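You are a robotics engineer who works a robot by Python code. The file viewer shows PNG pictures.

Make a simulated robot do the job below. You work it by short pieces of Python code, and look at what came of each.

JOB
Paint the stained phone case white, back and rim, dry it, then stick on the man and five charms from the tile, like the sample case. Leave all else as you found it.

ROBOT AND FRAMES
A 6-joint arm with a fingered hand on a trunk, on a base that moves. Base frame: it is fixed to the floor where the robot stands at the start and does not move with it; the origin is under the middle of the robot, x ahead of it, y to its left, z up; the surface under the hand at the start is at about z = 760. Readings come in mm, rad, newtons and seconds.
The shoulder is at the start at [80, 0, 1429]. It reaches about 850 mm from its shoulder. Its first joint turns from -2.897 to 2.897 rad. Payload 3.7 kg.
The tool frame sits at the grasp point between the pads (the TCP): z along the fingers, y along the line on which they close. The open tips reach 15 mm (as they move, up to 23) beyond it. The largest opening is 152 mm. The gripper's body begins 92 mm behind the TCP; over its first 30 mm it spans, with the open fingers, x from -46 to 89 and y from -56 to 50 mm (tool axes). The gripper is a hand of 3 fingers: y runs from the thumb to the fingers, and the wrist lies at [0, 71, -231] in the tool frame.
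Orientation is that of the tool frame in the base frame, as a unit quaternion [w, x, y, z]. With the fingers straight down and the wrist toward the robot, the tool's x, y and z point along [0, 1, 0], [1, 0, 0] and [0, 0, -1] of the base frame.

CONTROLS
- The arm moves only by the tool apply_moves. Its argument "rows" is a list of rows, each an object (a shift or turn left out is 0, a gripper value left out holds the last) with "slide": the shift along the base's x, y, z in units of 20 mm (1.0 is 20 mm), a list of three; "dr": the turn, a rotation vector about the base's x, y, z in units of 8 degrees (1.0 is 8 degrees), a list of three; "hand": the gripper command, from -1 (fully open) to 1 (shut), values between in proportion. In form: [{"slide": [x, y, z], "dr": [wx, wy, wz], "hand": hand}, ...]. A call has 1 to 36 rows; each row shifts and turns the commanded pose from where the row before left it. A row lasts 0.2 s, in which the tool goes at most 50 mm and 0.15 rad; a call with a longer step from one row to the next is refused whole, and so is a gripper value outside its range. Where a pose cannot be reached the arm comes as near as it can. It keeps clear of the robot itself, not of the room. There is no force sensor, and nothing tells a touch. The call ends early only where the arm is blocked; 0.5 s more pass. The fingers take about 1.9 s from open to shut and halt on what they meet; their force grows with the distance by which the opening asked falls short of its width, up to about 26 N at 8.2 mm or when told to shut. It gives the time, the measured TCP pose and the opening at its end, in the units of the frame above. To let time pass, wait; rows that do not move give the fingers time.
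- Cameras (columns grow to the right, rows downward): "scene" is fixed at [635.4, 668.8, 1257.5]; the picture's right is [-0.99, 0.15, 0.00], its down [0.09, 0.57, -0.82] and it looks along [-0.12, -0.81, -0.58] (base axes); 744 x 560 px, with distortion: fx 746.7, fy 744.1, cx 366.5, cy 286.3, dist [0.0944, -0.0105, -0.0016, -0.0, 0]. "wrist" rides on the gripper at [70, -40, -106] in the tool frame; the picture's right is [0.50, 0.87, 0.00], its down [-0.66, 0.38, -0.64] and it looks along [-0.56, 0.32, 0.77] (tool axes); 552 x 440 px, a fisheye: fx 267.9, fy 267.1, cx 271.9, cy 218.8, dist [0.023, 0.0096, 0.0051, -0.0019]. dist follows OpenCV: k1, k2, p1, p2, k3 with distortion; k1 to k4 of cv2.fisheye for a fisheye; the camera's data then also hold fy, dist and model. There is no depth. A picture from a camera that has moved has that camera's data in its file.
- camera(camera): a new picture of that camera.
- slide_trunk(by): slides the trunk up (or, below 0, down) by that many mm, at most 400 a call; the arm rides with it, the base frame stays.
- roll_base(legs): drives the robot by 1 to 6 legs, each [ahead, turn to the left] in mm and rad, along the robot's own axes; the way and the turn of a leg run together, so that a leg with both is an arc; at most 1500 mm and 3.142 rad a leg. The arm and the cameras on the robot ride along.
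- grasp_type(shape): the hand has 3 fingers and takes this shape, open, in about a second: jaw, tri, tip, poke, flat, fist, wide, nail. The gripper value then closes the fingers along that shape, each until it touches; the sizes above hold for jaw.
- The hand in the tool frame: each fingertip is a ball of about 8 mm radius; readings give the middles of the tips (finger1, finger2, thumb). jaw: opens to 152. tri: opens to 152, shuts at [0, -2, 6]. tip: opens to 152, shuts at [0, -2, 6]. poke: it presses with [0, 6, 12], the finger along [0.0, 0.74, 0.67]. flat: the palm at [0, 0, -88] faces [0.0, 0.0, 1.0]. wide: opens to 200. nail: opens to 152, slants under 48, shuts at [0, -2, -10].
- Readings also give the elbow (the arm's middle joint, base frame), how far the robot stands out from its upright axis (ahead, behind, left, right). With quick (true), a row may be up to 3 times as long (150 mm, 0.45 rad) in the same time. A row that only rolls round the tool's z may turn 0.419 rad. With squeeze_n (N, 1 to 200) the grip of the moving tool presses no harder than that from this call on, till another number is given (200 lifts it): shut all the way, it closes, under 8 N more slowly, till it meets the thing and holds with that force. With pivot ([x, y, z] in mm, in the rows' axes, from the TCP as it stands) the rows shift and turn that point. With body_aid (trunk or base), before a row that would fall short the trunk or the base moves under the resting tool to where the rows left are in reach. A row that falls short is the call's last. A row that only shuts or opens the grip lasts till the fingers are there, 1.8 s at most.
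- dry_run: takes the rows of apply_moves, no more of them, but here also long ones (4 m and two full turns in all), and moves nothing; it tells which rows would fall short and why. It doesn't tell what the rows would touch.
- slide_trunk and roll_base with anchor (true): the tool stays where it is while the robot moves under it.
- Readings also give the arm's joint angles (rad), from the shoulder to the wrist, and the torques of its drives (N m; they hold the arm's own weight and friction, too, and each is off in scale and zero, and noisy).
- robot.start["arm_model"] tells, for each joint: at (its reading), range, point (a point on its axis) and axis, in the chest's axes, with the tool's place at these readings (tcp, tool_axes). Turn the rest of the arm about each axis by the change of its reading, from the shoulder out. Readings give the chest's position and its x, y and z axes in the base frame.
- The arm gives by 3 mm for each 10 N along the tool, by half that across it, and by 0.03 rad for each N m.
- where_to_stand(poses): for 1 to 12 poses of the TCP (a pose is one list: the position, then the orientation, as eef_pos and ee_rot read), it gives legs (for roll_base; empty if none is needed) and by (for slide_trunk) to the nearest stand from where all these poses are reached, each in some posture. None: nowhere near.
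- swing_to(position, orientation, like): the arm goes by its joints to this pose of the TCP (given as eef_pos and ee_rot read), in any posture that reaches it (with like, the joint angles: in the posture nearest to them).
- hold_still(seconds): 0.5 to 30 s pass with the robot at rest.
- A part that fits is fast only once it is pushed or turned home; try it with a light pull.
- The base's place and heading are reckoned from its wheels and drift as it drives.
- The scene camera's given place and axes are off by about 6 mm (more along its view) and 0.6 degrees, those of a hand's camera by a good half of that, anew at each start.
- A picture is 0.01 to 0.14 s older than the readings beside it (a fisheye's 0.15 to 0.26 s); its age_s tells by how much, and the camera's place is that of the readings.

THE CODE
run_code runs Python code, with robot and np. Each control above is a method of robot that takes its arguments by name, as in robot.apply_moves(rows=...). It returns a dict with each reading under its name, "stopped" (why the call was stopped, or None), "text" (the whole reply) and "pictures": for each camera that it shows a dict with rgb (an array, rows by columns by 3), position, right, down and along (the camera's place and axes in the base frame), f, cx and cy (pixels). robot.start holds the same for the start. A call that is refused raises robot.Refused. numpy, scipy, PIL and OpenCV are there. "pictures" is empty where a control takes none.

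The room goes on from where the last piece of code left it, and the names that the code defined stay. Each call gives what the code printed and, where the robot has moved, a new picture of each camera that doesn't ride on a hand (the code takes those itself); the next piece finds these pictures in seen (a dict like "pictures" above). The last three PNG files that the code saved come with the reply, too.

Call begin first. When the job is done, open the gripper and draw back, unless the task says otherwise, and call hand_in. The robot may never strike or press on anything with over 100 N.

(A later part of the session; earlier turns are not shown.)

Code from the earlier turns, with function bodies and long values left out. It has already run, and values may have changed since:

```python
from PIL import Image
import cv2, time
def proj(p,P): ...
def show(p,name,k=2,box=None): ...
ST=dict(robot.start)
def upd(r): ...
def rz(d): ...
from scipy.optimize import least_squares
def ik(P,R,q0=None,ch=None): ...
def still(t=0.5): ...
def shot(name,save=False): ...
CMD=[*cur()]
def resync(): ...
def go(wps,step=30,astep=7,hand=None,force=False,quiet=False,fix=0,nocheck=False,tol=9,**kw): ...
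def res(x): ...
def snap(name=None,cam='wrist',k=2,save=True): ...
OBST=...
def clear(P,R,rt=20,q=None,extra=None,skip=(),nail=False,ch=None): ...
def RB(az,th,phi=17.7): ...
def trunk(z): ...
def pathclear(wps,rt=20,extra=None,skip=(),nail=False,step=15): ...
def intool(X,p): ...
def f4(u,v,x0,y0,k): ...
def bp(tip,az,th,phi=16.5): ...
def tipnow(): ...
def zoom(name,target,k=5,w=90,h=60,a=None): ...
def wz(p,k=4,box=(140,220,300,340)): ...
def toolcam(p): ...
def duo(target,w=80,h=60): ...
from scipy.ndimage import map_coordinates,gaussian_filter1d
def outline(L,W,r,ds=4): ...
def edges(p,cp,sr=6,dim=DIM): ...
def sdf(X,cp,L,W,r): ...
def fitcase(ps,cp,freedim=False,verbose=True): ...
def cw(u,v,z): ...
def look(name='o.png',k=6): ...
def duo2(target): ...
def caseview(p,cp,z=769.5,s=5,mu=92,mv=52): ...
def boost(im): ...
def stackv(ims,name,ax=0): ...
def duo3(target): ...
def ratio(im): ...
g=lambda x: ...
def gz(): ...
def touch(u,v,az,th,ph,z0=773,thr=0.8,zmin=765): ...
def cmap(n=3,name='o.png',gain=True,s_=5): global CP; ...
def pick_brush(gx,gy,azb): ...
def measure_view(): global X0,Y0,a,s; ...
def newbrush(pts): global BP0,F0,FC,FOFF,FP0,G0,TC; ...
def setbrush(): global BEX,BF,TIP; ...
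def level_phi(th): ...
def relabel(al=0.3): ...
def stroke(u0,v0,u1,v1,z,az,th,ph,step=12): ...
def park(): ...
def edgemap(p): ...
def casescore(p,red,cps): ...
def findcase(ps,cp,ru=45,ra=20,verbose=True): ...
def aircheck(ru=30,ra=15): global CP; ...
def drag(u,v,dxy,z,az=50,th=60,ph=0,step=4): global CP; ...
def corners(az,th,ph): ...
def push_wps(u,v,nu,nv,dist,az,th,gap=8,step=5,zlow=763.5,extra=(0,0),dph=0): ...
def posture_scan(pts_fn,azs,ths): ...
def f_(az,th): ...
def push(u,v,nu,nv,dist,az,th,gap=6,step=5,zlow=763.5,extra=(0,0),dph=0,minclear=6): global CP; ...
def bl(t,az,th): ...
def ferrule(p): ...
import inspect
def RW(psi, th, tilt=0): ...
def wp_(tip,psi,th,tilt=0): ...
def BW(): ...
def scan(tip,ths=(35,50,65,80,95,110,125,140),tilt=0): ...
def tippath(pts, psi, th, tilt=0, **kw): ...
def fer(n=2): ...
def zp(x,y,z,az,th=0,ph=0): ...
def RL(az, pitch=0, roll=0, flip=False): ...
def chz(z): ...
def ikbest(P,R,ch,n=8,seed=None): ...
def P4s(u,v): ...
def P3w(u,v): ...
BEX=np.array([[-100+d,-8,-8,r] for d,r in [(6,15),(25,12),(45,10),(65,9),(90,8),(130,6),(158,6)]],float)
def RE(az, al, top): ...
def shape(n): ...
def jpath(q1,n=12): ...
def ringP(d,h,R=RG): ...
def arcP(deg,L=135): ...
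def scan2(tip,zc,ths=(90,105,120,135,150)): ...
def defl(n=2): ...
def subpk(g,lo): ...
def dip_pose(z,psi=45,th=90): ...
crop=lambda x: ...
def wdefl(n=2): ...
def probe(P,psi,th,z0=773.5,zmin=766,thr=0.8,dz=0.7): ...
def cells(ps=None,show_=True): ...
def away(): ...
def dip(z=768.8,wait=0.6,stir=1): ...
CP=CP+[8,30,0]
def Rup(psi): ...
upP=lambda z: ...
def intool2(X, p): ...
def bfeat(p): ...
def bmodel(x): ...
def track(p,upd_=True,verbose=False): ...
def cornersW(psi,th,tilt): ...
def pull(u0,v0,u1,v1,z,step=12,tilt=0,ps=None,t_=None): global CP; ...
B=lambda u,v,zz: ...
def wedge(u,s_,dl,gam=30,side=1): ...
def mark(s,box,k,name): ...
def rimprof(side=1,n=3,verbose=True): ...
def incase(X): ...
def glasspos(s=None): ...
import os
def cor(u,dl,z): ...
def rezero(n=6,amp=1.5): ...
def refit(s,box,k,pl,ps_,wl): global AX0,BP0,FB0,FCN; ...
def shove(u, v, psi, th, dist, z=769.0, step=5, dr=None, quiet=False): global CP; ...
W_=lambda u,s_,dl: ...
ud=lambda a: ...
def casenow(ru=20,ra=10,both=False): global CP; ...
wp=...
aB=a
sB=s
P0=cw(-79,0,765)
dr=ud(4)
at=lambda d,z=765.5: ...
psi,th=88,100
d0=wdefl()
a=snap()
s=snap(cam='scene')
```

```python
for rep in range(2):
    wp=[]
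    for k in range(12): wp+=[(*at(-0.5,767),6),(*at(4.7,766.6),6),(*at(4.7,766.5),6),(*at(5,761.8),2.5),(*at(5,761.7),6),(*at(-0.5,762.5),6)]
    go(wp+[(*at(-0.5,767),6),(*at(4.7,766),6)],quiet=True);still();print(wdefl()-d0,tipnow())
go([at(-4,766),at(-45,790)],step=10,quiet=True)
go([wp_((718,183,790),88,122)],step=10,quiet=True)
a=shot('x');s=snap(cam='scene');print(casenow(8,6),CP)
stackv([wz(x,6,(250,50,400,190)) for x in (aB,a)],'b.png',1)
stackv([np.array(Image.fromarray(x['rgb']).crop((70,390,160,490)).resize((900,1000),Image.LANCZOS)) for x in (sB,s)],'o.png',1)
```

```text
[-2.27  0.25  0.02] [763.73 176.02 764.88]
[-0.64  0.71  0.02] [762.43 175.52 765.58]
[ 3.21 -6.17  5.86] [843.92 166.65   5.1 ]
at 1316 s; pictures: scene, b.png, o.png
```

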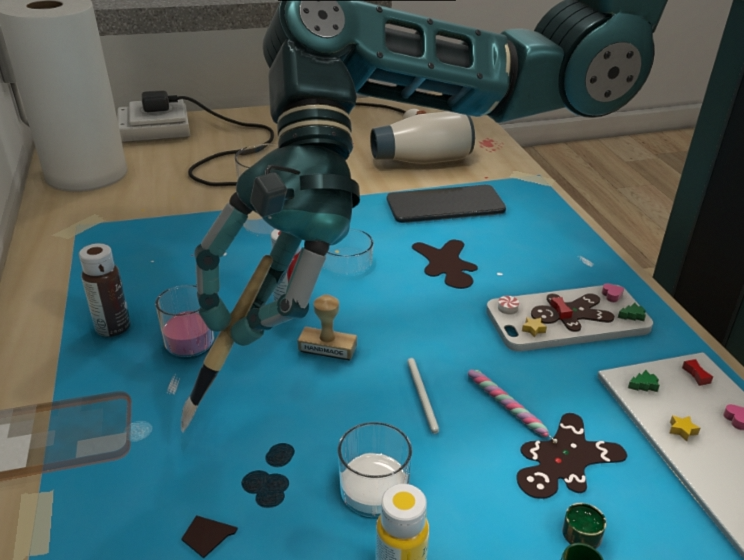

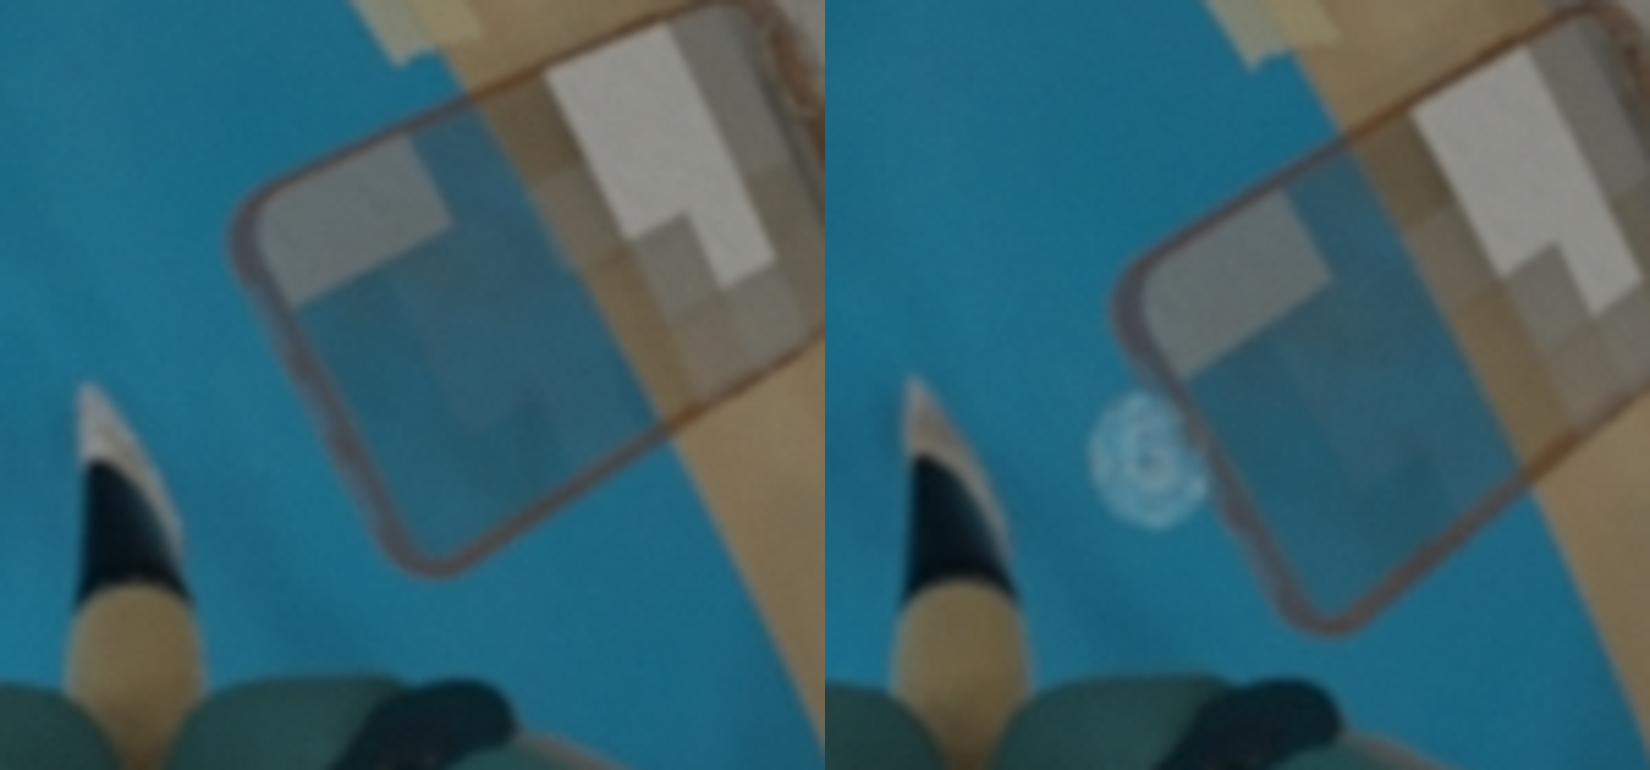

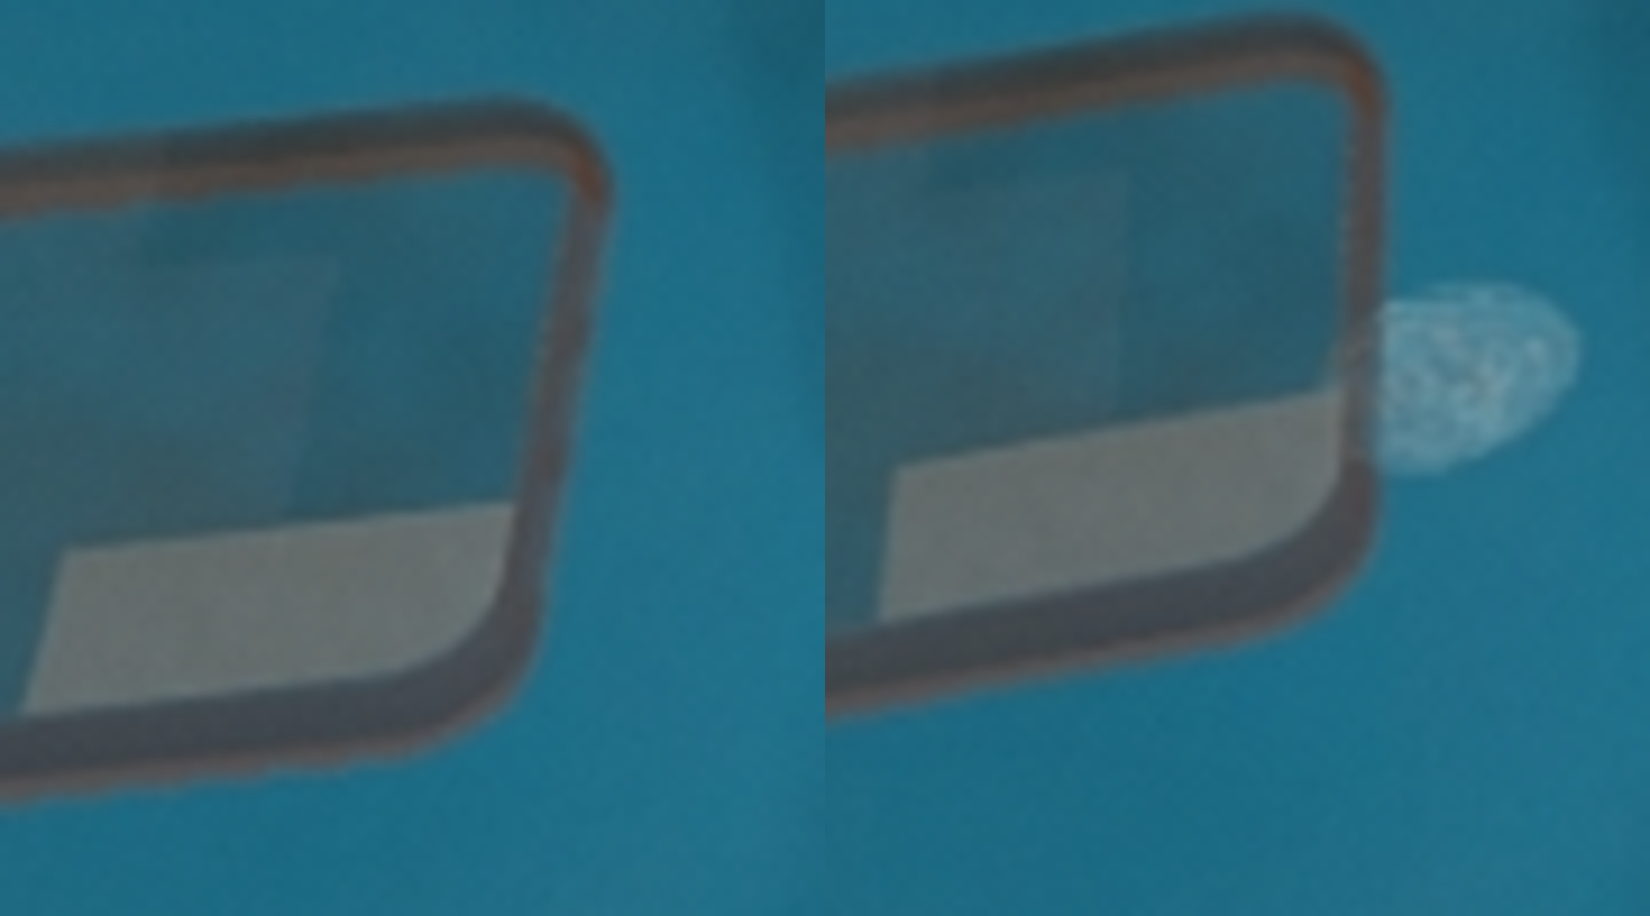

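```python
def tuftview():
    s=snap(cam='scene');u=proj(s,tipnow()).astype(int)
    return np.array(Image.fromarray(s['rgb']).crop((u[0]-30,u[1]-40,u[0]+30,u[1]+20)).resize((600,600),Image.BICUBIC))
go([wp_((700,190,830),70,110),wp_((610,262,835),25,90)],step=25,quiet=True);still();t1=tuftview()
dip();go([wp_((610,262,835),25,90)],step=25,quiet=True);still();t2=tuftview()
stackv([t1,t2],'o.png',1);track(snap(),False,True)
```

```text
feat [ 0.21 -0.4   6.45 -2.03] tip moved [0.03 0.27 0.75] slide in -0.7
at 1327 s; pictures: scene, o.png
```

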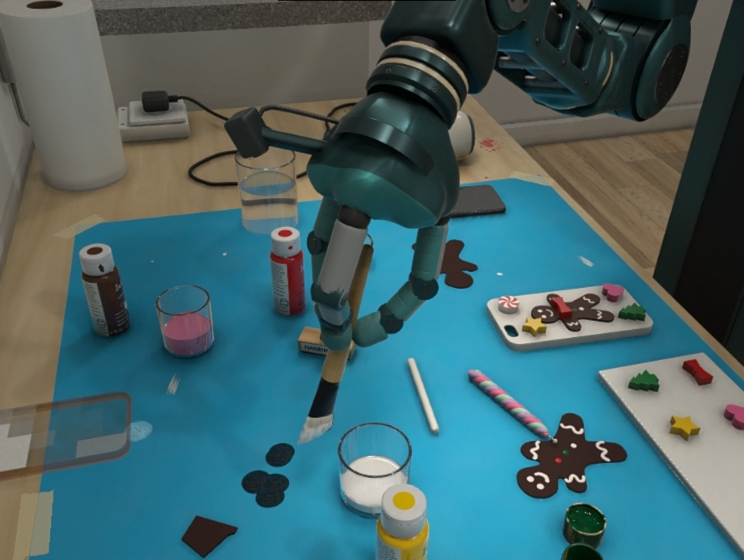

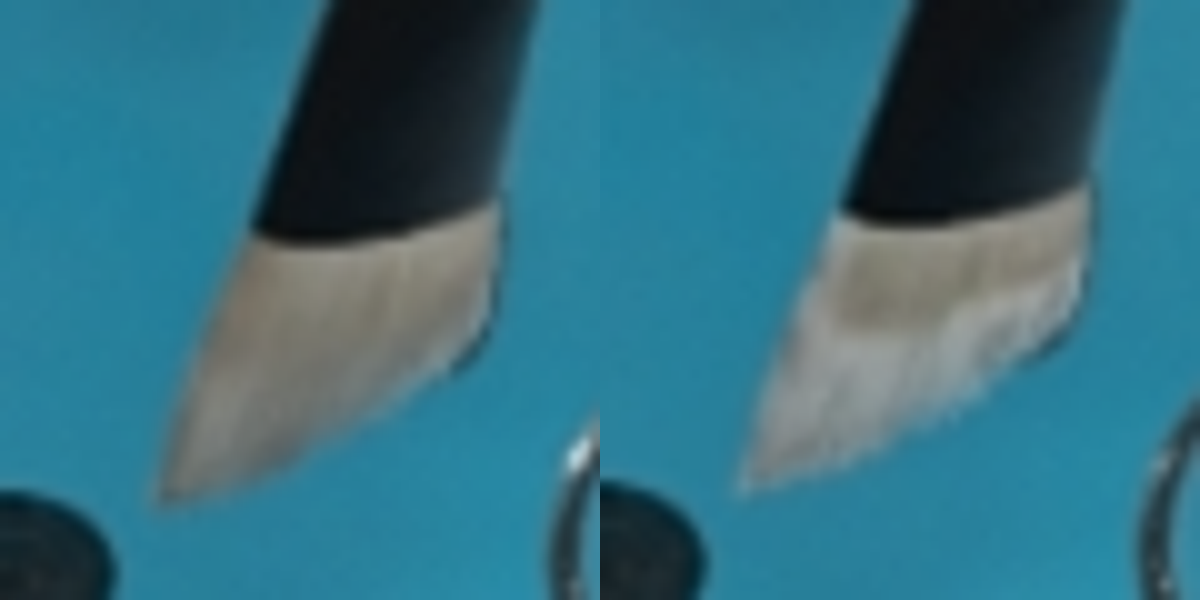

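```python
psi,th=76,132
B=lambda u,v,zz:wp_(cw(u,v,zz),psi,th)
print(RW(psi,th)@BW().T@BF[:,0])
for v in [-19,19]: print(pathclear([B(-68,v,830),B(-68,v,768),B(68,v,768)],12,BEX))
def viewcase(name='o.png',ru=8,ra=5,fit=True):
    global CP
    go([(CMD[0]+[0,0,max(1,800-tipnow()[2])],None),wp_((CP[0]-45,CP[1]-25,840),80,125)],step=25,quiet=True);a=shot('vc')
    if fit: print(casenow(ru,ra),CP)
    im=caseview(a,CP,s=5);Image.fromarray(np.clip(im*1.5,0,255).astype(np.uint8)).save(name);return a
go([B(-68,-19,830),B(-68,-19,780)],step=25,quiet=True);rezero(4);still();d0=wdefl()
go([(*B(-68,-19,768.5),4),(*B(0,-19,768.5),12)],quiet=True);still();print(wdefl()-d0,tipnow())
go([(*B(66,-19,768.5),12)],quiet=True);still();print(wdefl()-d0,tipnow())
go([(*B(64,-19,782),5)],quiet=True);still();print(wdefl()-d0)
a=viewcase();show(a,'b.png',4,(170,10,420,230))
```

```text
[-0.69 -0.12  0.71]
((np.float64(12.6), 'wall', 22, array([844., 141., 839.])), np.float64(0.0), array([-0.11,  0.47,  0.  ,  1.01,  0.8 , -1.12,  0.75]))
((np.float64(13.9), 'wall', 22, array([841., 179., 839.])), np.float64(0.0), array([-0.2 ,  0.48,  0.  ,  1.  ,  0.78, -1.05,  0.81]))
rezero [-1.84 -0.14 -2.17] [-0.06  0.37  0.05] sd [0.55 0.43 0.45]
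[-2.08  5.88 13.42] [845.88 146.84 770.57]
[2.37 0.73 3.  ] [912.18 153.54 768.57]
[0.19 1.05 1.82]
[-0.58  0.42  0.18] [843.34 167.08   5.28]
at 1342 s; pictures: scene, o.png, b.png
```

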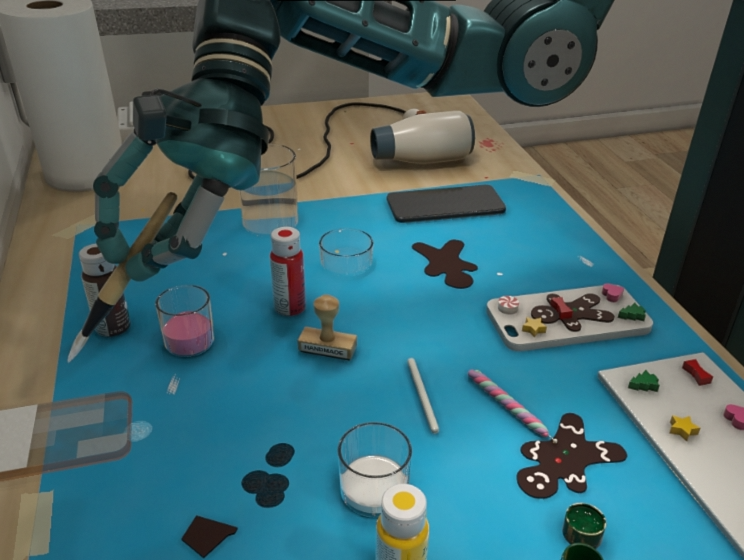

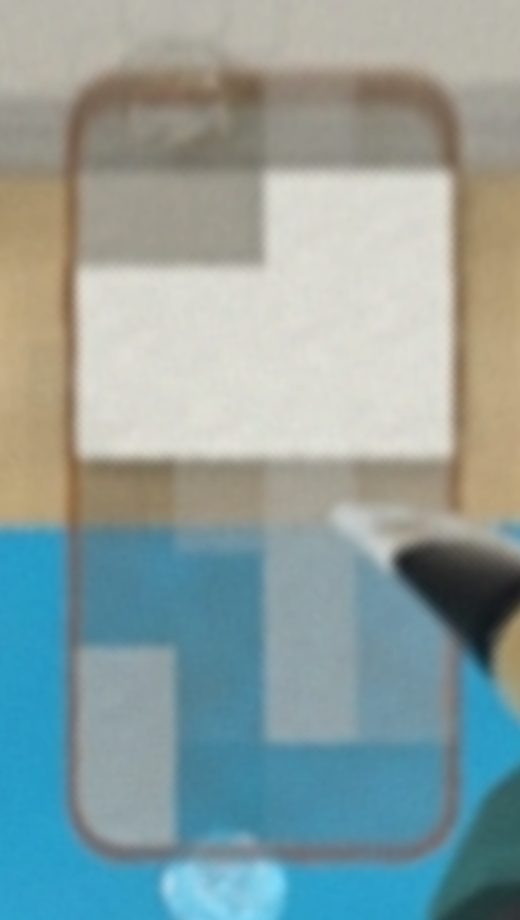

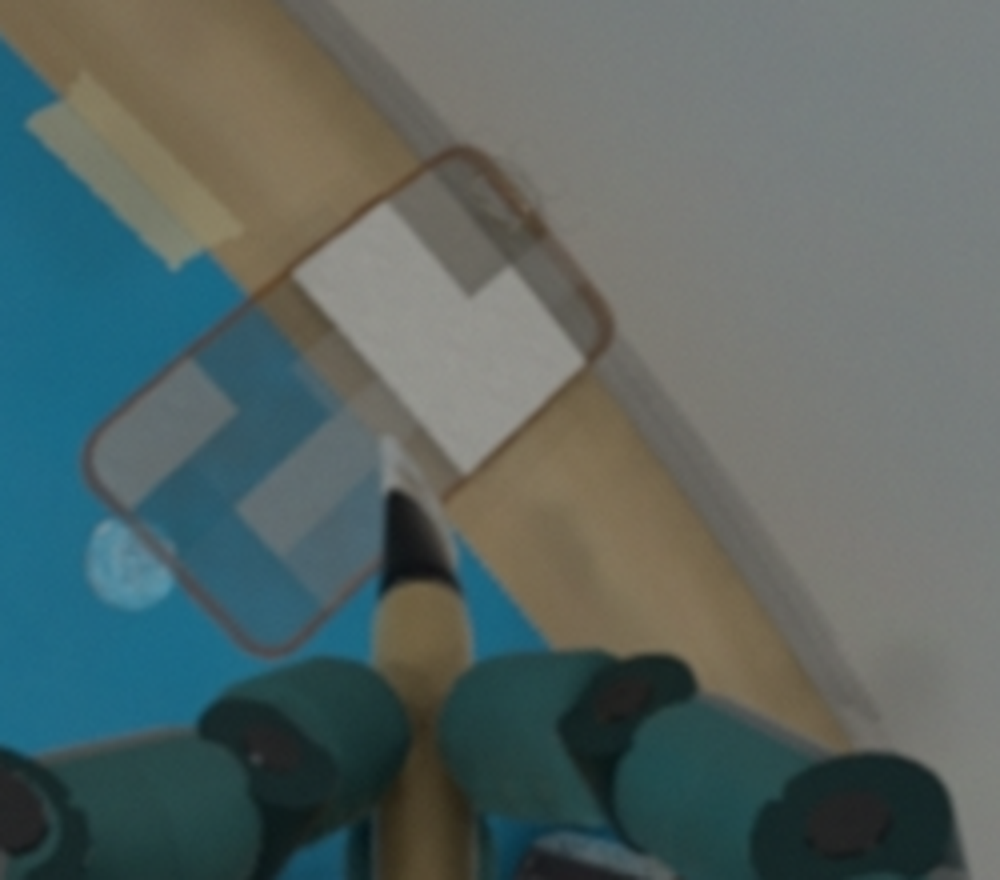

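```python
def pushstroke(v,u0=-72,u1=68,z=768.5,step=12):
    B=lambda u,v,zz:wp_(cw(u,v,zz),psi,th)
    wp=[B(u0,v,830)] if tipnow()[2]>800 else []
    go(wp+[B(u0,v,779),(*B(u0,v,z),4),(*B(u1,v,z),step),(*B(u1,v,z),step),(*B(u1-2,v,782),6)],step=30,quiet=True)
pushstroke(19);pushstroke(-19,u1=0)
a=viewcase('a.png');t1=tuftview()
dip();pushstroke(19);pushstroke(19,u1=0);pushstroke(-20,u1=0)
a=viewcase('b.png');t2=tuftview()
stackv([np.array(Image.open('a.png')),np.array(Image.open('b.png'))],'o.png',1);stackv([t1,t2],'c.png',1);os.remove('a.png');os.remove('b.png');print(ST['finger_gap']);track(a,False,True)
```

```text
[ 0.81 -0.39 -0.04] [844.16 166.69   5.24]
[-1.    0.05 -0.07] [843.16 166.74   5.16]
11.6
feat [ 0.79 -1.7   1.98 -1.67] tip moved [1.61 0.14 1.08] slide in -1.1
at 1377 s; pictures: scene, o.png, c.png
```

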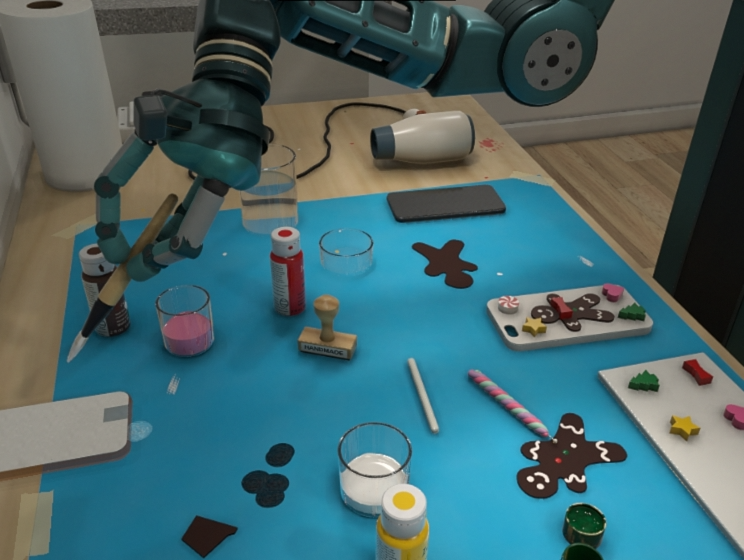

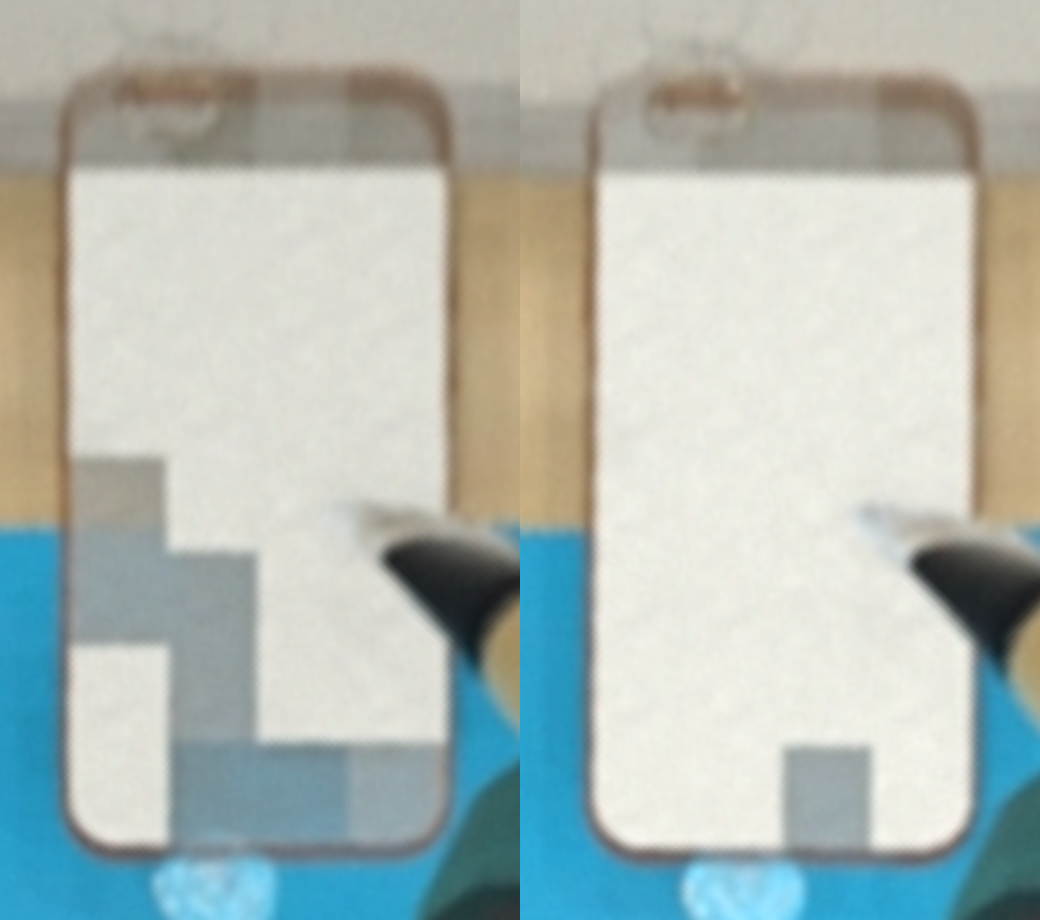

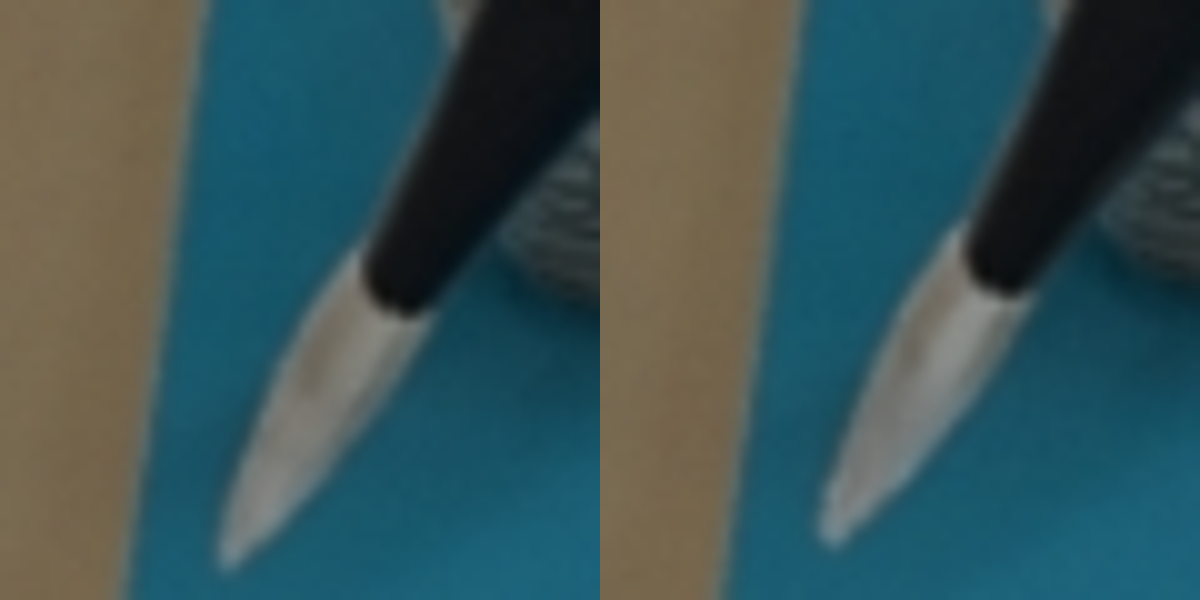

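```python
pushstroke(-9,u0=-73,u1=-50);pushstroke(-9,u0=-73,u1=-50)
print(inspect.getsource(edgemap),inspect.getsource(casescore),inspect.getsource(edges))
def tuftpts(psi,th,tilt=0):
    cs,ax=cornersW(psi,th,tilt);e=(cs[1]-cs[0])/np.linalg.norm(cs[1]-cs[0])
    return np.array([-11*e,0*e,11*e])+ax*2.5
def rimpush(u,v,nu,nv,dist,psi,th,dirdeg=None,z=765.3,step=6,gap=7,minclear=5,rz_=True):
    n=(rz(CP[2])@np.array([nu,nv,0.]))[:2];n/=np.linalg.norm(n);dr=-n if dirdeg is None else ud(dirdeg)
    T=tuftpts(psi,th);pr=T[:,:2]@n;lead=T[pr<pr.min()+1.5].mean(0)
    P0=cw(u,v,0)[:2]+n*3.2-lead[:2]
    at=lambda xy,zz:wp_((xy[0],xy[1],zz),psi,th)
    S=P0+n*gap;E=P0+dr*dist;t=tipnow()
    wp=[(CMD[0]+[0,0,max(0.1,786-t[2])],CMD[1]),at(S,max(t[2],786)),at(S,786),(*at(S,z),7),(*at(P0,z),step),(*at(E,z),step),(*at(E-dr*5,z+1),step),(*at(E-dr*6,786),10)]
    c=pathclear(wp,12,BEX[1:])
    if c[0][0]<minclear or c[1]>1: raise Exception('path %s'%(c,))
    go(wp[:3],step=25,quiet=True)
    if rz_: rezero(4)
    go(wp[3:],quiet=True);print('t%.0f pushed'%ST['t'],c[0][:2])
rimpush(-58,-38.6,0,-1,65,35,85,dirdeg=85)
CP=CP+[3,35,-22]
a=viewcase(ru=20,ra=15);show(a,'b.png',2)
```

```text
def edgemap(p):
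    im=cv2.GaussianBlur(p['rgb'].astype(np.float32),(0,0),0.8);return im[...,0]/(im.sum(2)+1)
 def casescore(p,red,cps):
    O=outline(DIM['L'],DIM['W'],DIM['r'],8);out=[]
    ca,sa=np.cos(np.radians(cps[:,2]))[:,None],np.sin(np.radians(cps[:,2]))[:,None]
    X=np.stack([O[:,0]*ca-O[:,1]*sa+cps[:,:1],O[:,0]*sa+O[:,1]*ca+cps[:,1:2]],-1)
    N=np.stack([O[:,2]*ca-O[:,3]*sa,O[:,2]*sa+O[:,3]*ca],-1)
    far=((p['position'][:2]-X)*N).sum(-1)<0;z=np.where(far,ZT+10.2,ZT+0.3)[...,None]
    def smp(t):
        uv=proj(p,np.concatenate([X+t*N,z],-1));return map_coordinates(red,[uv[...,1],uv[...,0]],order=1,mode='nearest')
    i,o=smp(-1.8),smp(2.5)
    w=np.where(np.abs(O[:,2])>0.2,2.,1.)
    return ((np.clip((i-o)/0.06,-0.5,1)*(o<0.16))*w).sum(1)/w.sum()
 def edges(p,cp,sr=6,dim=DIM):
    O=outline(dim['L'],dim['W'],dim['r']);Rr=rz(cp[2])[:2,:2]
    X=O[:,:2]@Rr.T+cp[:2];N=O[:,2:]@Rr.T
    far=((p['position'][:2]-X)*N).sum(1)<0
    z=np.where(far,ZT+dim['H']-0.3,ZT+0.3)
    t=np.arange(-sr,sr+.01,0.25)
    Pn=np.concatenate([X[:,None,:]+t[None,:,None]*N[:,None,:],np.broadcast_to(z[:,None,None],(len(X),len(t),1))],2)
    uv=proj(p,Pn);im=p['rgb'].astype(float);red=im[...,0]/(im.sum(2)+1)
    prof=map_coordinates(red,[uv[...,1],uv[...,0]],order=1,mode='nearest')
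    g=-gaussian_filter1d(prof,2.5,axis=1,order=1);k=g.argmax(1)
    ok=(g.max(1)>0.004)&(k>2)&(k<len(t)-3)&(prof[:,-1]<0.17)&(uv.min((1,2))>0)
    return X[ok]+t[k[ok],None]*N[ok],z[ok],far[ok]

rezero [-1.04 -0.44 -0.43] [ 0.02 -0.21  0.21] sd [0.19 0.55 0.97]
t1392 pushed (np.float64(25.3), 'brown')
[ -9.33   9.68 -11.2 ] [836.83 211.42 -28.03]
at 1396 s; pictures: scene, o.png, b.png
```

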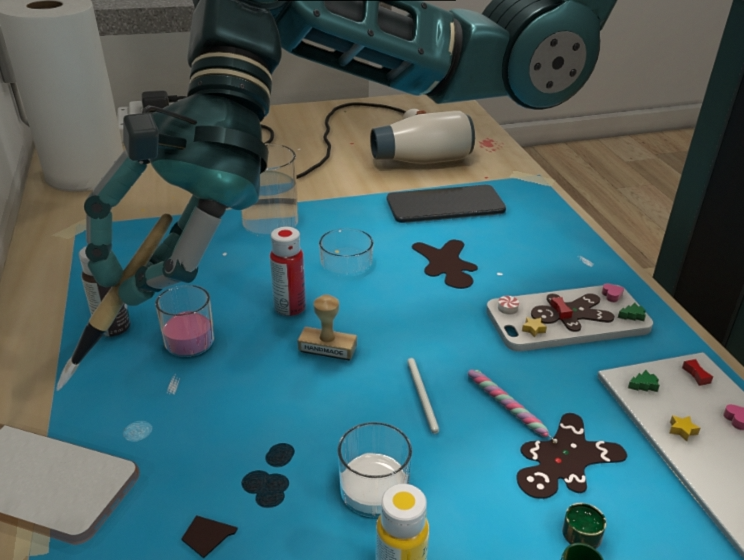

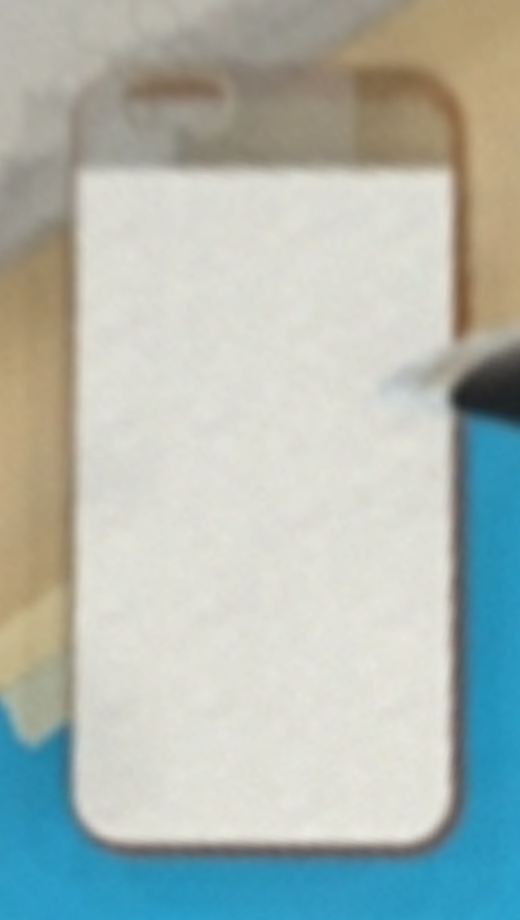

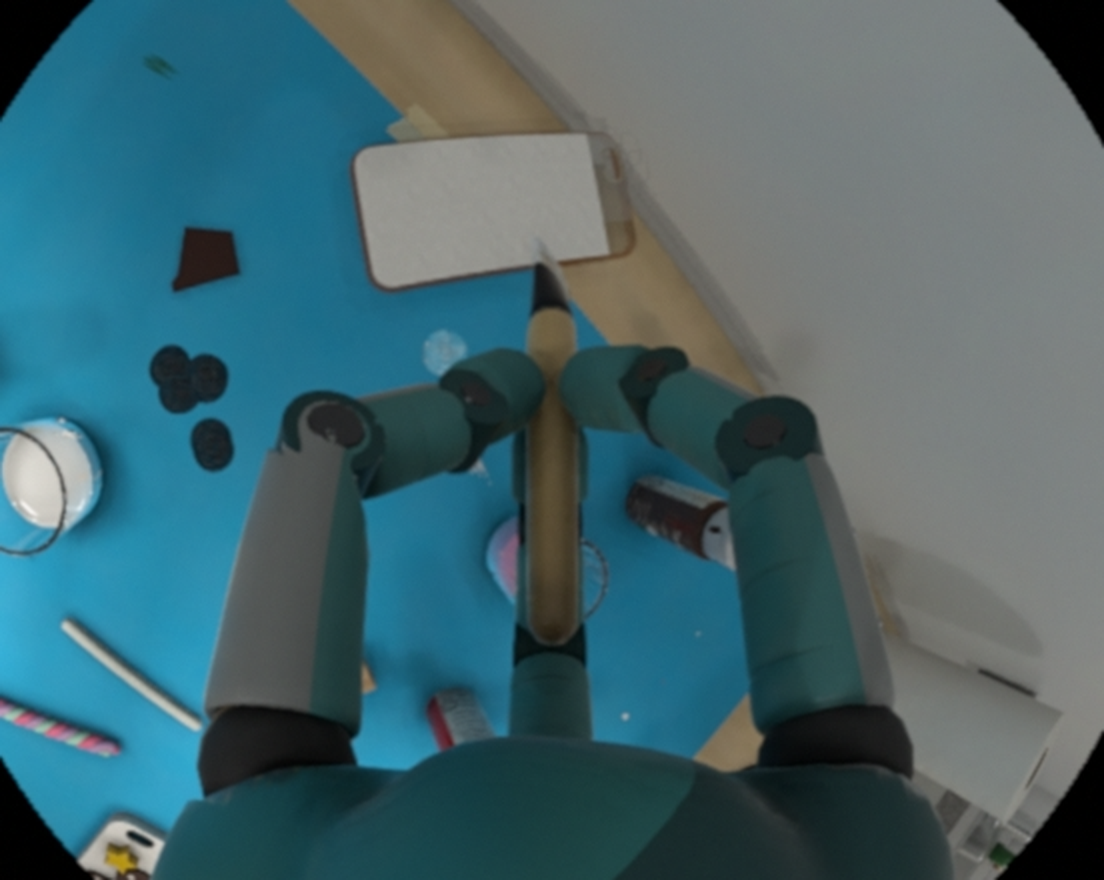

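```python
def whitemap(p):
    im=cv2.GaussianBlur(p['rgb'].astype(np.float32),(0,0),0.6);return np.log(im.min(2)+8)
WD=dict(L=153.6,W=74.6,r=10)
def whitefit(ps,cp,ru=15,ra=12,verbose=False):
    O=outline(WD['L'],WD['W'],WD['r'],5);maps=[whitemap(p) for p in ps]
    G=np.array([(cp[0]+dx,cp[1]+dy,cp[2]+da) for dx in np.arange(-ru,ru+1,2.) for dy in np.arange(-ru,ru+1,2.) for da in np.arange(-ra,ra+1,1.5)])
    def score(G):
        ca,sa=np.cos(np.radians(G[:,2]))[:,None],np.sin(np.radians(G[:,2]))[:,None]
        X=np.stack([O[:,0]*ca-O[:,1]*sa+G[:,:1],O[:,0]*sa+O[:,1]*ca+G[:,1:2]],-1);N=np.stack([O[:,2]*ca-O[:,3]*sa,O[:,2]*sa+O[:,3]*ca],-1)
        z=np.full(X.shape[:2]+(1,),769.7);tot=0
        for p,m in zip(ps,maps):
            def smp(t):
                uv=proj(p,np.concatenate([X+t*N,z],-1));return map_coordinates(m,[uv[...,1],uv[...,0]],order=1,mode='nearest')
            tot=tot+np.clip((smp(-2)-smp(2))/0.35,-0.5,1).mean(1)
        return tot/len(ps)
    c=G[score(G).argmax()]
    for sr in [3.5,2.5]:
        E=[]
        for p,m in zip(ps,maps):
            Rr=rz(c[2])[:2,:2];X=O[:,:2]@Rr.T+c[:2];N=O[:,2:]@Rr.T;t=np.arange(-sr,sr+.01,0.25)
            uv=proj(p,np.concatenate([X[:,None]+t[None,:,None]*N[:,None],np.full((len(X),len(t),1),769.7)],2))
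            prof=np.exp(map_coordinates(m,[uv[...,1],uv[...,0]],order=1,mode='nearest'));prof/=prof[:,:1]
            g_=-gaussian_filter1d(prof,2,axis=1,order=1);k=g_.argmax(1)
            ok=(g_.max(1)>0.012)&(k>1)&(k<len(t)-2)&(uv.min((1,2))>0);E.append(X[ok]+t[k[ok],None]*N[ok])
        E=np.vstack(E);c=least_squares(lambda x:sdf(E,x,WD['L'],WD['W'],WD['r']),c,loss='cauchy',f_scale=0.6).x
    q=float(score(c[None])[0])
    if verbose: print('white',c,'%.2f'%q,len(E))
    return c,q
print(whitefit([a],CP,verbose=True),whitefit([snap(cam='scene')],CP,verbose=True))
def casenow(ru=15,ra=12):
    global CP
    ps=[snap()] if CP[0]>790 else [snap(cam='scene')]
    c,q=whitefit(ps,CP,ru,ra);d=c-CP;CP=c
    if q<0.25: raise Exception('case lost %s %.2f'%(c,q))
    return d
rimpush(-52,-38.6,0,-1,62,60,110,dirdeg=35)
CP=CP+[25,22,-28]
a=viewcase(ru=20,ra=18);show(a,'b.png',2)
```

```text
white [835.85 211.   -28.2 ] 0.73 73
white [828.84 215.75 -28.1 ] 0.63 53
(array([835.85, 211.  , -28.2 ]), 0.7337999939918518) (array([828.84, 215.75, -28.1 ]), 0.6256064772605896)
rezero [-1.19 -0.51  0.05] [ 0.04 -0.36 -0.01] sd [0.37 0.91 0.99]
t1405 pushed (np.float64(83.0), 'pinkg')
[ -0.2   15.11 -16.4 ] [861.63 248.53 -72.44]
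at 1407 s; pictures: scene, o.png, b.png
```

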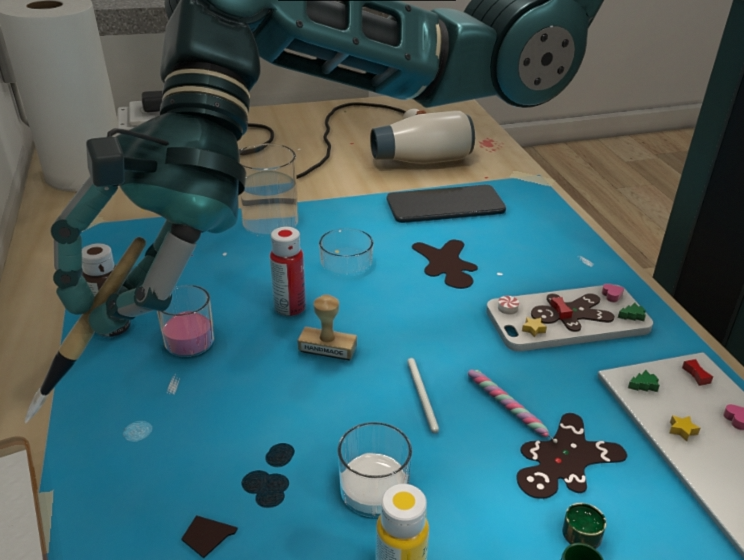

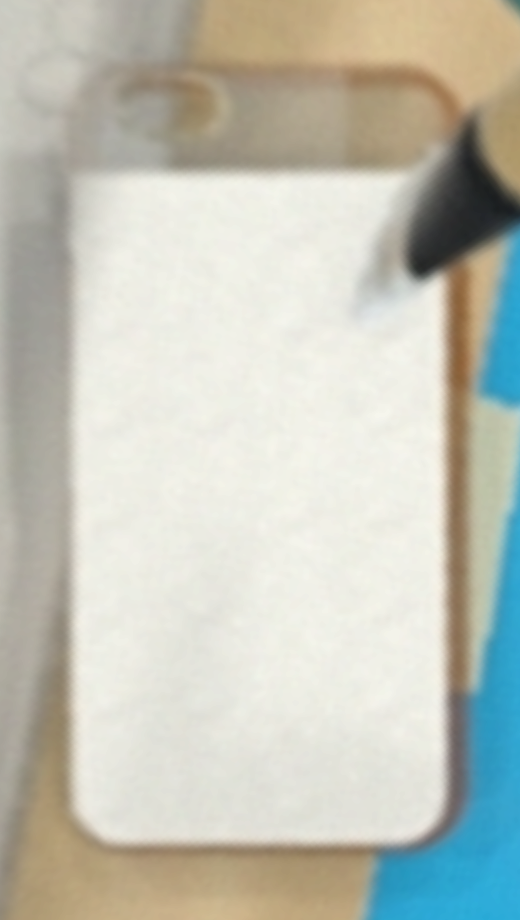

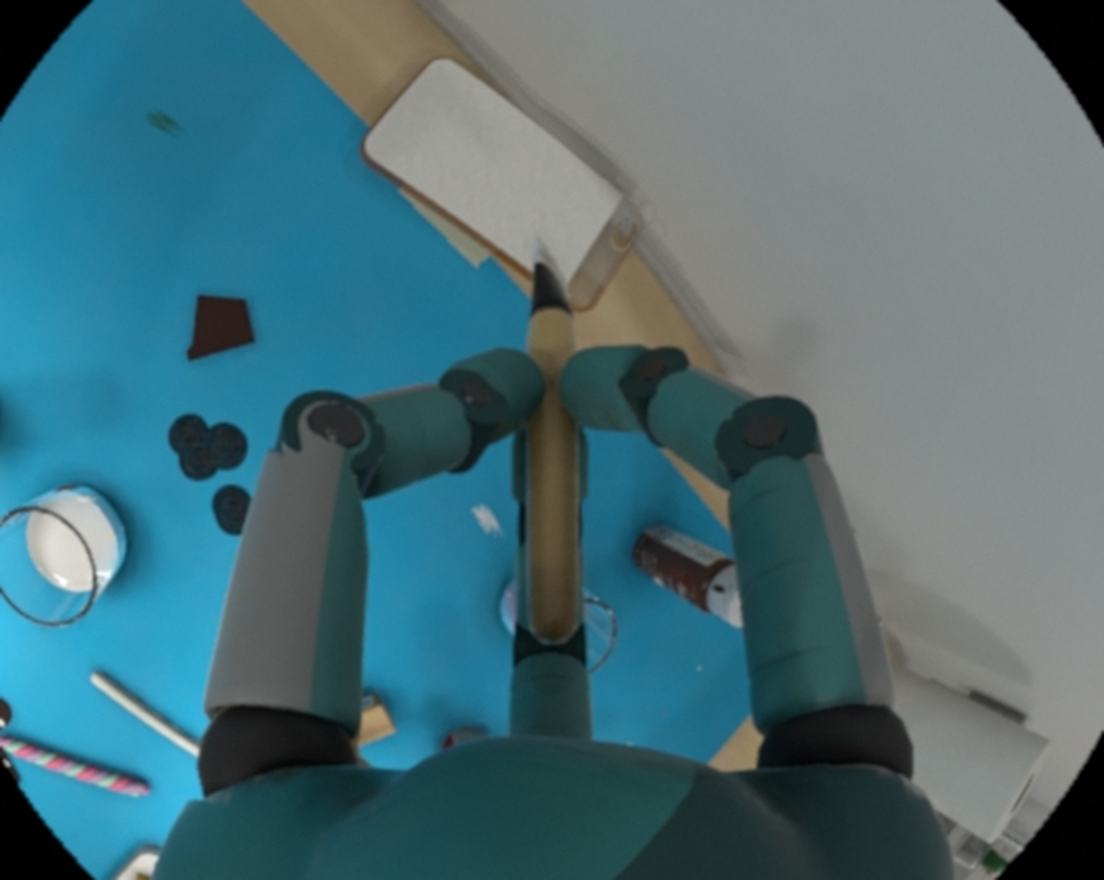

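```python
def wallx(y): return 922.2-0.091*(y-173.9)
OBST['wall']=(922.2+5000*np.cos(np.radians(5.2)),173.9+5000*np.sin(np.radians(5.2)),5000,2000)
for zc in [1364,1300]:
  for psi,th in [(95,100),(95,110),(85,105),(70,105)]:
    out=[]
    for y in [180,250,325]:
        P,R=wp_((wallx(y)-80,y,764.5),psi,th);q,e=ik(P,R,None,chz(zc));out.append('e%.0f j4 %.2f j6 %.2f %s'%(e,q[3],q[5],clear(P,R,12,q,BEX[1:],ch=chz(zc))[:2]))
    print(zc,psi,th,out)
```

```text
1364 95 100 ["e25 j4 0.24 j6 -1.50 (np.float64(36.3), 'wall')", "e26 j4 0.24 j6 -1.41 (np.float64(34.9), 'wall')", "e34 j4 0.24 j6 -1.30 (np.float64(34.5), 'wall')"]
1364 95 110 ["e0 j4 0.51 j6 -1.56 (np.float64(61.0), 'brown')", "e0 j4 0.47 j6 -1.45 (np.float64(73.2), 'wall')", "e5 j4 0.24 j6 -1.25 (np.float64(74.4), 'wall')"]
1364 85 105 ["e0 j4 0.56 j6 -1.50 (np.float64(67.7), 'wall')", "e0 j4 0.50 j6 -1.38 (np.float64(67.8), 'wall')", "e5 j4 0.24 j6 -1.17 (np.float64(69.1), 'wall')"]
1364 70 105 ["e0 j4 0.95 j6 -1.39 (np.float64(67.4), 'wall')", "e0 j4 0.89 j6 -1.27 (np.float64(68.4), 'wall')", "e0 j4 0.71 j6 -1.10 (np.float64(70.5), 'wall')"]
1300 95 100 ["e6 j4 0.24 j6 -1.64 (np.float64(36.3), 'wall')", "e7 j4 0.24 j6 -1.55 (np.float64(34.9), 'wall')", "e14 j4 0.24 j6 -1.43 (np.float64(34.5), 'wall')"]
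1300 95 110 ["e0 j4 0.93 j6 -1.79 (np.float64(61.0), 'brown')", "e0 j4 0.91 j6 -1.68 (np.float64(73.2), 'wall')", "e0 j4 0.79 j6 -1.53 (np.float64(74.4), 'wall')"]
1300 85 105 ["e0 j4 0.95 j6 -1.71 (np.float64(67.7), 'wall')", "e0 j4 0.92 j6 -1.60 (np.float64(67.8), 'wall')", "e0 j4 0.78 j6 -1.45 (np.float64(69.1), 'wall')"]
1300 70 105 ["e0 j4 1.20 j6 -1.56 (np.float64(67.4), 'wall')", "e0 j4 1.16 j6 -1.44 (np.float64(68.4), 'wall')", "e0 j4 1.03 j6 -1.30 (np.float64(70.5), 'wall')"]
at 1407 s; pictures: none, as the robot has not moved
```

```python
go([wp_((720,230,905),70,110)],step=30,quiet=True);upd(robot.slide_trunk(by=1300.0-ST['chest position'][2]));resync();print(ST['chest position'],tipnow())
print(pathclear([dip_pose(830),dip_pose(768)],12,None,skip=('whiteg',)))
dip();still();track(snap(),False,True)
psi,th=92,107
WN=ud(5.2);WT=np.array([-WN[1],WN[0]]);W0=np.array([922.2,173.9])
def wl(d,t,z):   # d: distance of the tuft centre from the wall, t: along the wall (left positive)
    p=W0-WN*d+WT*t;return wp_((p[0],p[1],z),psi,th)
tc=(CP[:2]-W0)@WT;print(tc,(W0-CP[:2])@WN)
wp=[wl(125,tc+25,830),wl(112,tc+25,785)]
print(pathclear(wp+[wl(112,tc+25,765),wl(78,tc+25,765)],12,BEX[1:]))
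go(wp,step=25,quiet=True);go([wl(112,tc+25,772)],step=8,quiet=True);rezero(6)
go([wl(112,tc+25,765.3)],step=4,quiet=True);still();d0=wdefl()
for d in [90,85,82,80,78.5,77,75.5]:
    go([wl(d,tc+25,765.3)],step=4,quiet=True);still();dd=wdefl()-d0;print(d,dd,tipnow())
    if dd[0]<-2.2: break
a=snap();show(a,'b.png',5,(180,30,400,230));print(whitefit([a],np.array([877,250,-84.8]),12,6))
```

```text
[191.7, -0.9, 1297.9] [720.45 229.53 841.72]
((np.float64(56.5), 'yellow', 20, array([545., 247., 863.])), np.float64(0.0), array([-0.56, -0.06,  0.  ,  2.21,  0.54, -1.34,  2.4 ]))
feat [ 1.07 -1.56  2.18 -1.66] tip moved [1.66 0.49 1.03] slide in -1.1
79.81475578574872 53.556431023434726
((np.float64(51.8), 'whiteg', 22, array([571., 243., 925.])), np.float64(0.0), array([-0.23,  0.79,  0.  ,  0.83,  0.86, -1.62,  1.06]))
rezero [ 1.   -0.26 -0.07] [-0.07  0.05 -0.34] sd [0.59 0.57 0.26]
90 [-0.08 -0.39 -0.01] [824.06 269.22 764.3 ]
85 [ 0.13 -1.32 -2.8 ] [828.56 270.62 763.5 ]
82 [ 0.31 -0.4   0.09] [831.56 271.22 763.5 ]
80 [-1.    0.23 -0.15] [831.99 271.26 764.55]
78.5 [-2.79  0.43 -0.29] [833.88 269.67 764.23]
(array([876.45, 253.1 , -84.4 ]), 0.6554220914840698)
at 1433 s; pictures: scene, b.png
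```

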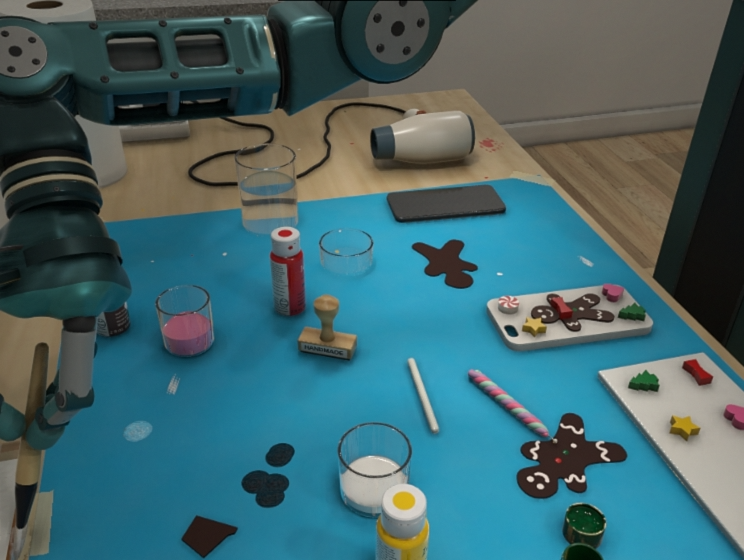

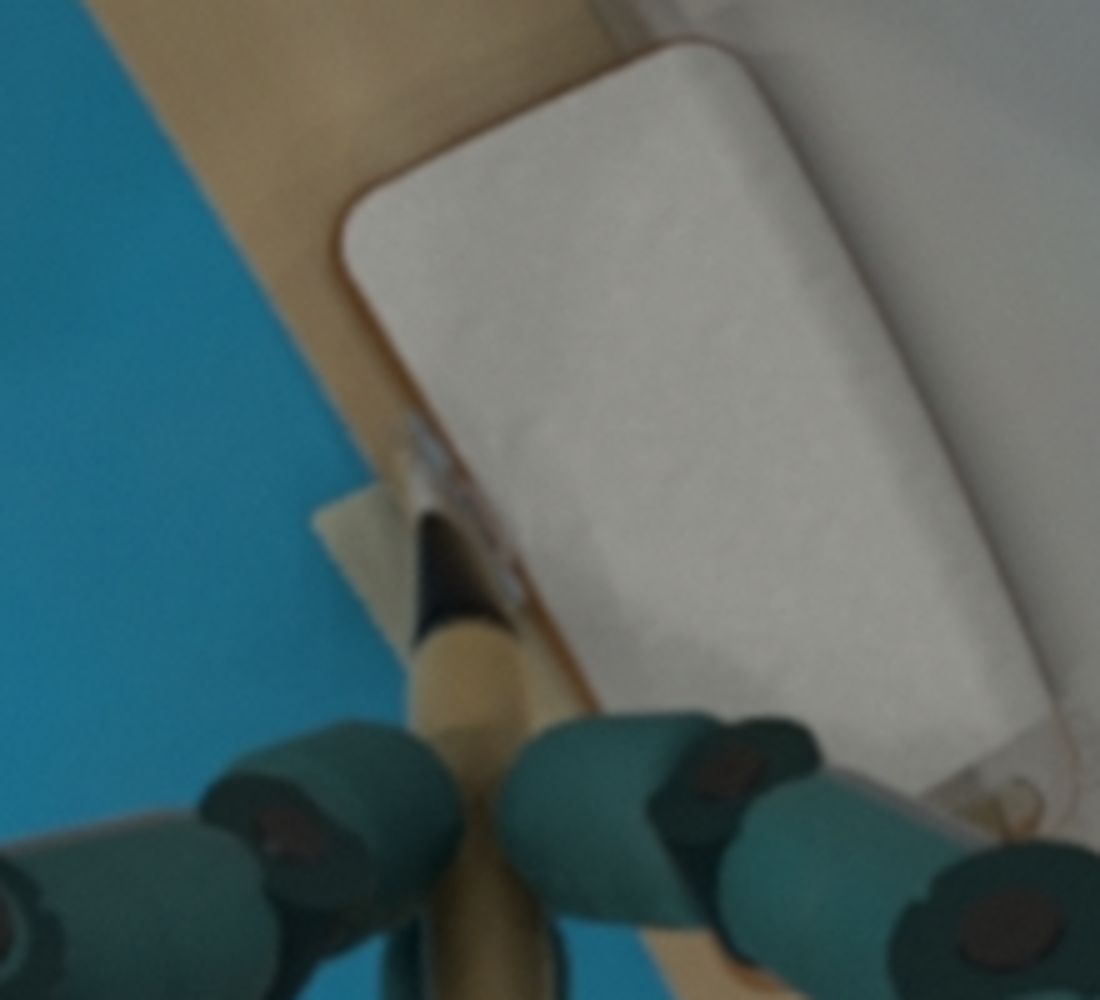

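```python
CP=np.array([876.45,253.1,-84.4]);tc=(CP[:2]-W0)@WT
go([(*wl(78.3,tc-25,765.6),12)],quiet=True);still();print(wdefl()-d0,casenow(15,5),tipnow())
wp=[]
for k in range(3): wp+=[(*wl(78.2,tc+25,765.6),12),(*wl(78.2,tc-25,765.6),12)]
go(wp,quiet=True);still();print(wdefl()-d0,casenow(15,5),tipnow())
go([wl(88,tc-25,767),wl(110,tc-25,785)],step=8,quiet=True)
def rimview(name='b.png'):
    p=W0-WN*150+WT*((CP[:2]-W0)@WT-35);go([wp_((p[0],p[1],800),85,135)],step=20,quiet=True);a=shot('rv');print(casenow(12,6),CP)
    u=proj(a,cw(0,0,765)).astype(int);I=Image.fromarray(np.clip(a['rgb']*1.5,0,255).astype(np.uint8)).crop((u[0]-95,u[1]-85,u[0]+95,u[1]+85)).resize((1330,1190),Image.BICUBIC);I.save(name);return a
a=rimview()
```

```text
[-2.86 -0.67 -3.82] [ 0.11 -4.84 -0.05] [837.77 224.13 763.36]
[-2.69 -0.43 -3.33] [-1.8  15.37  0.08] [838.32 224.54 765.39]
[-2.33  4.16 -0.06] [872.43 267.79 -84.43]
at 1446 s; pictures: scene, b.png
```

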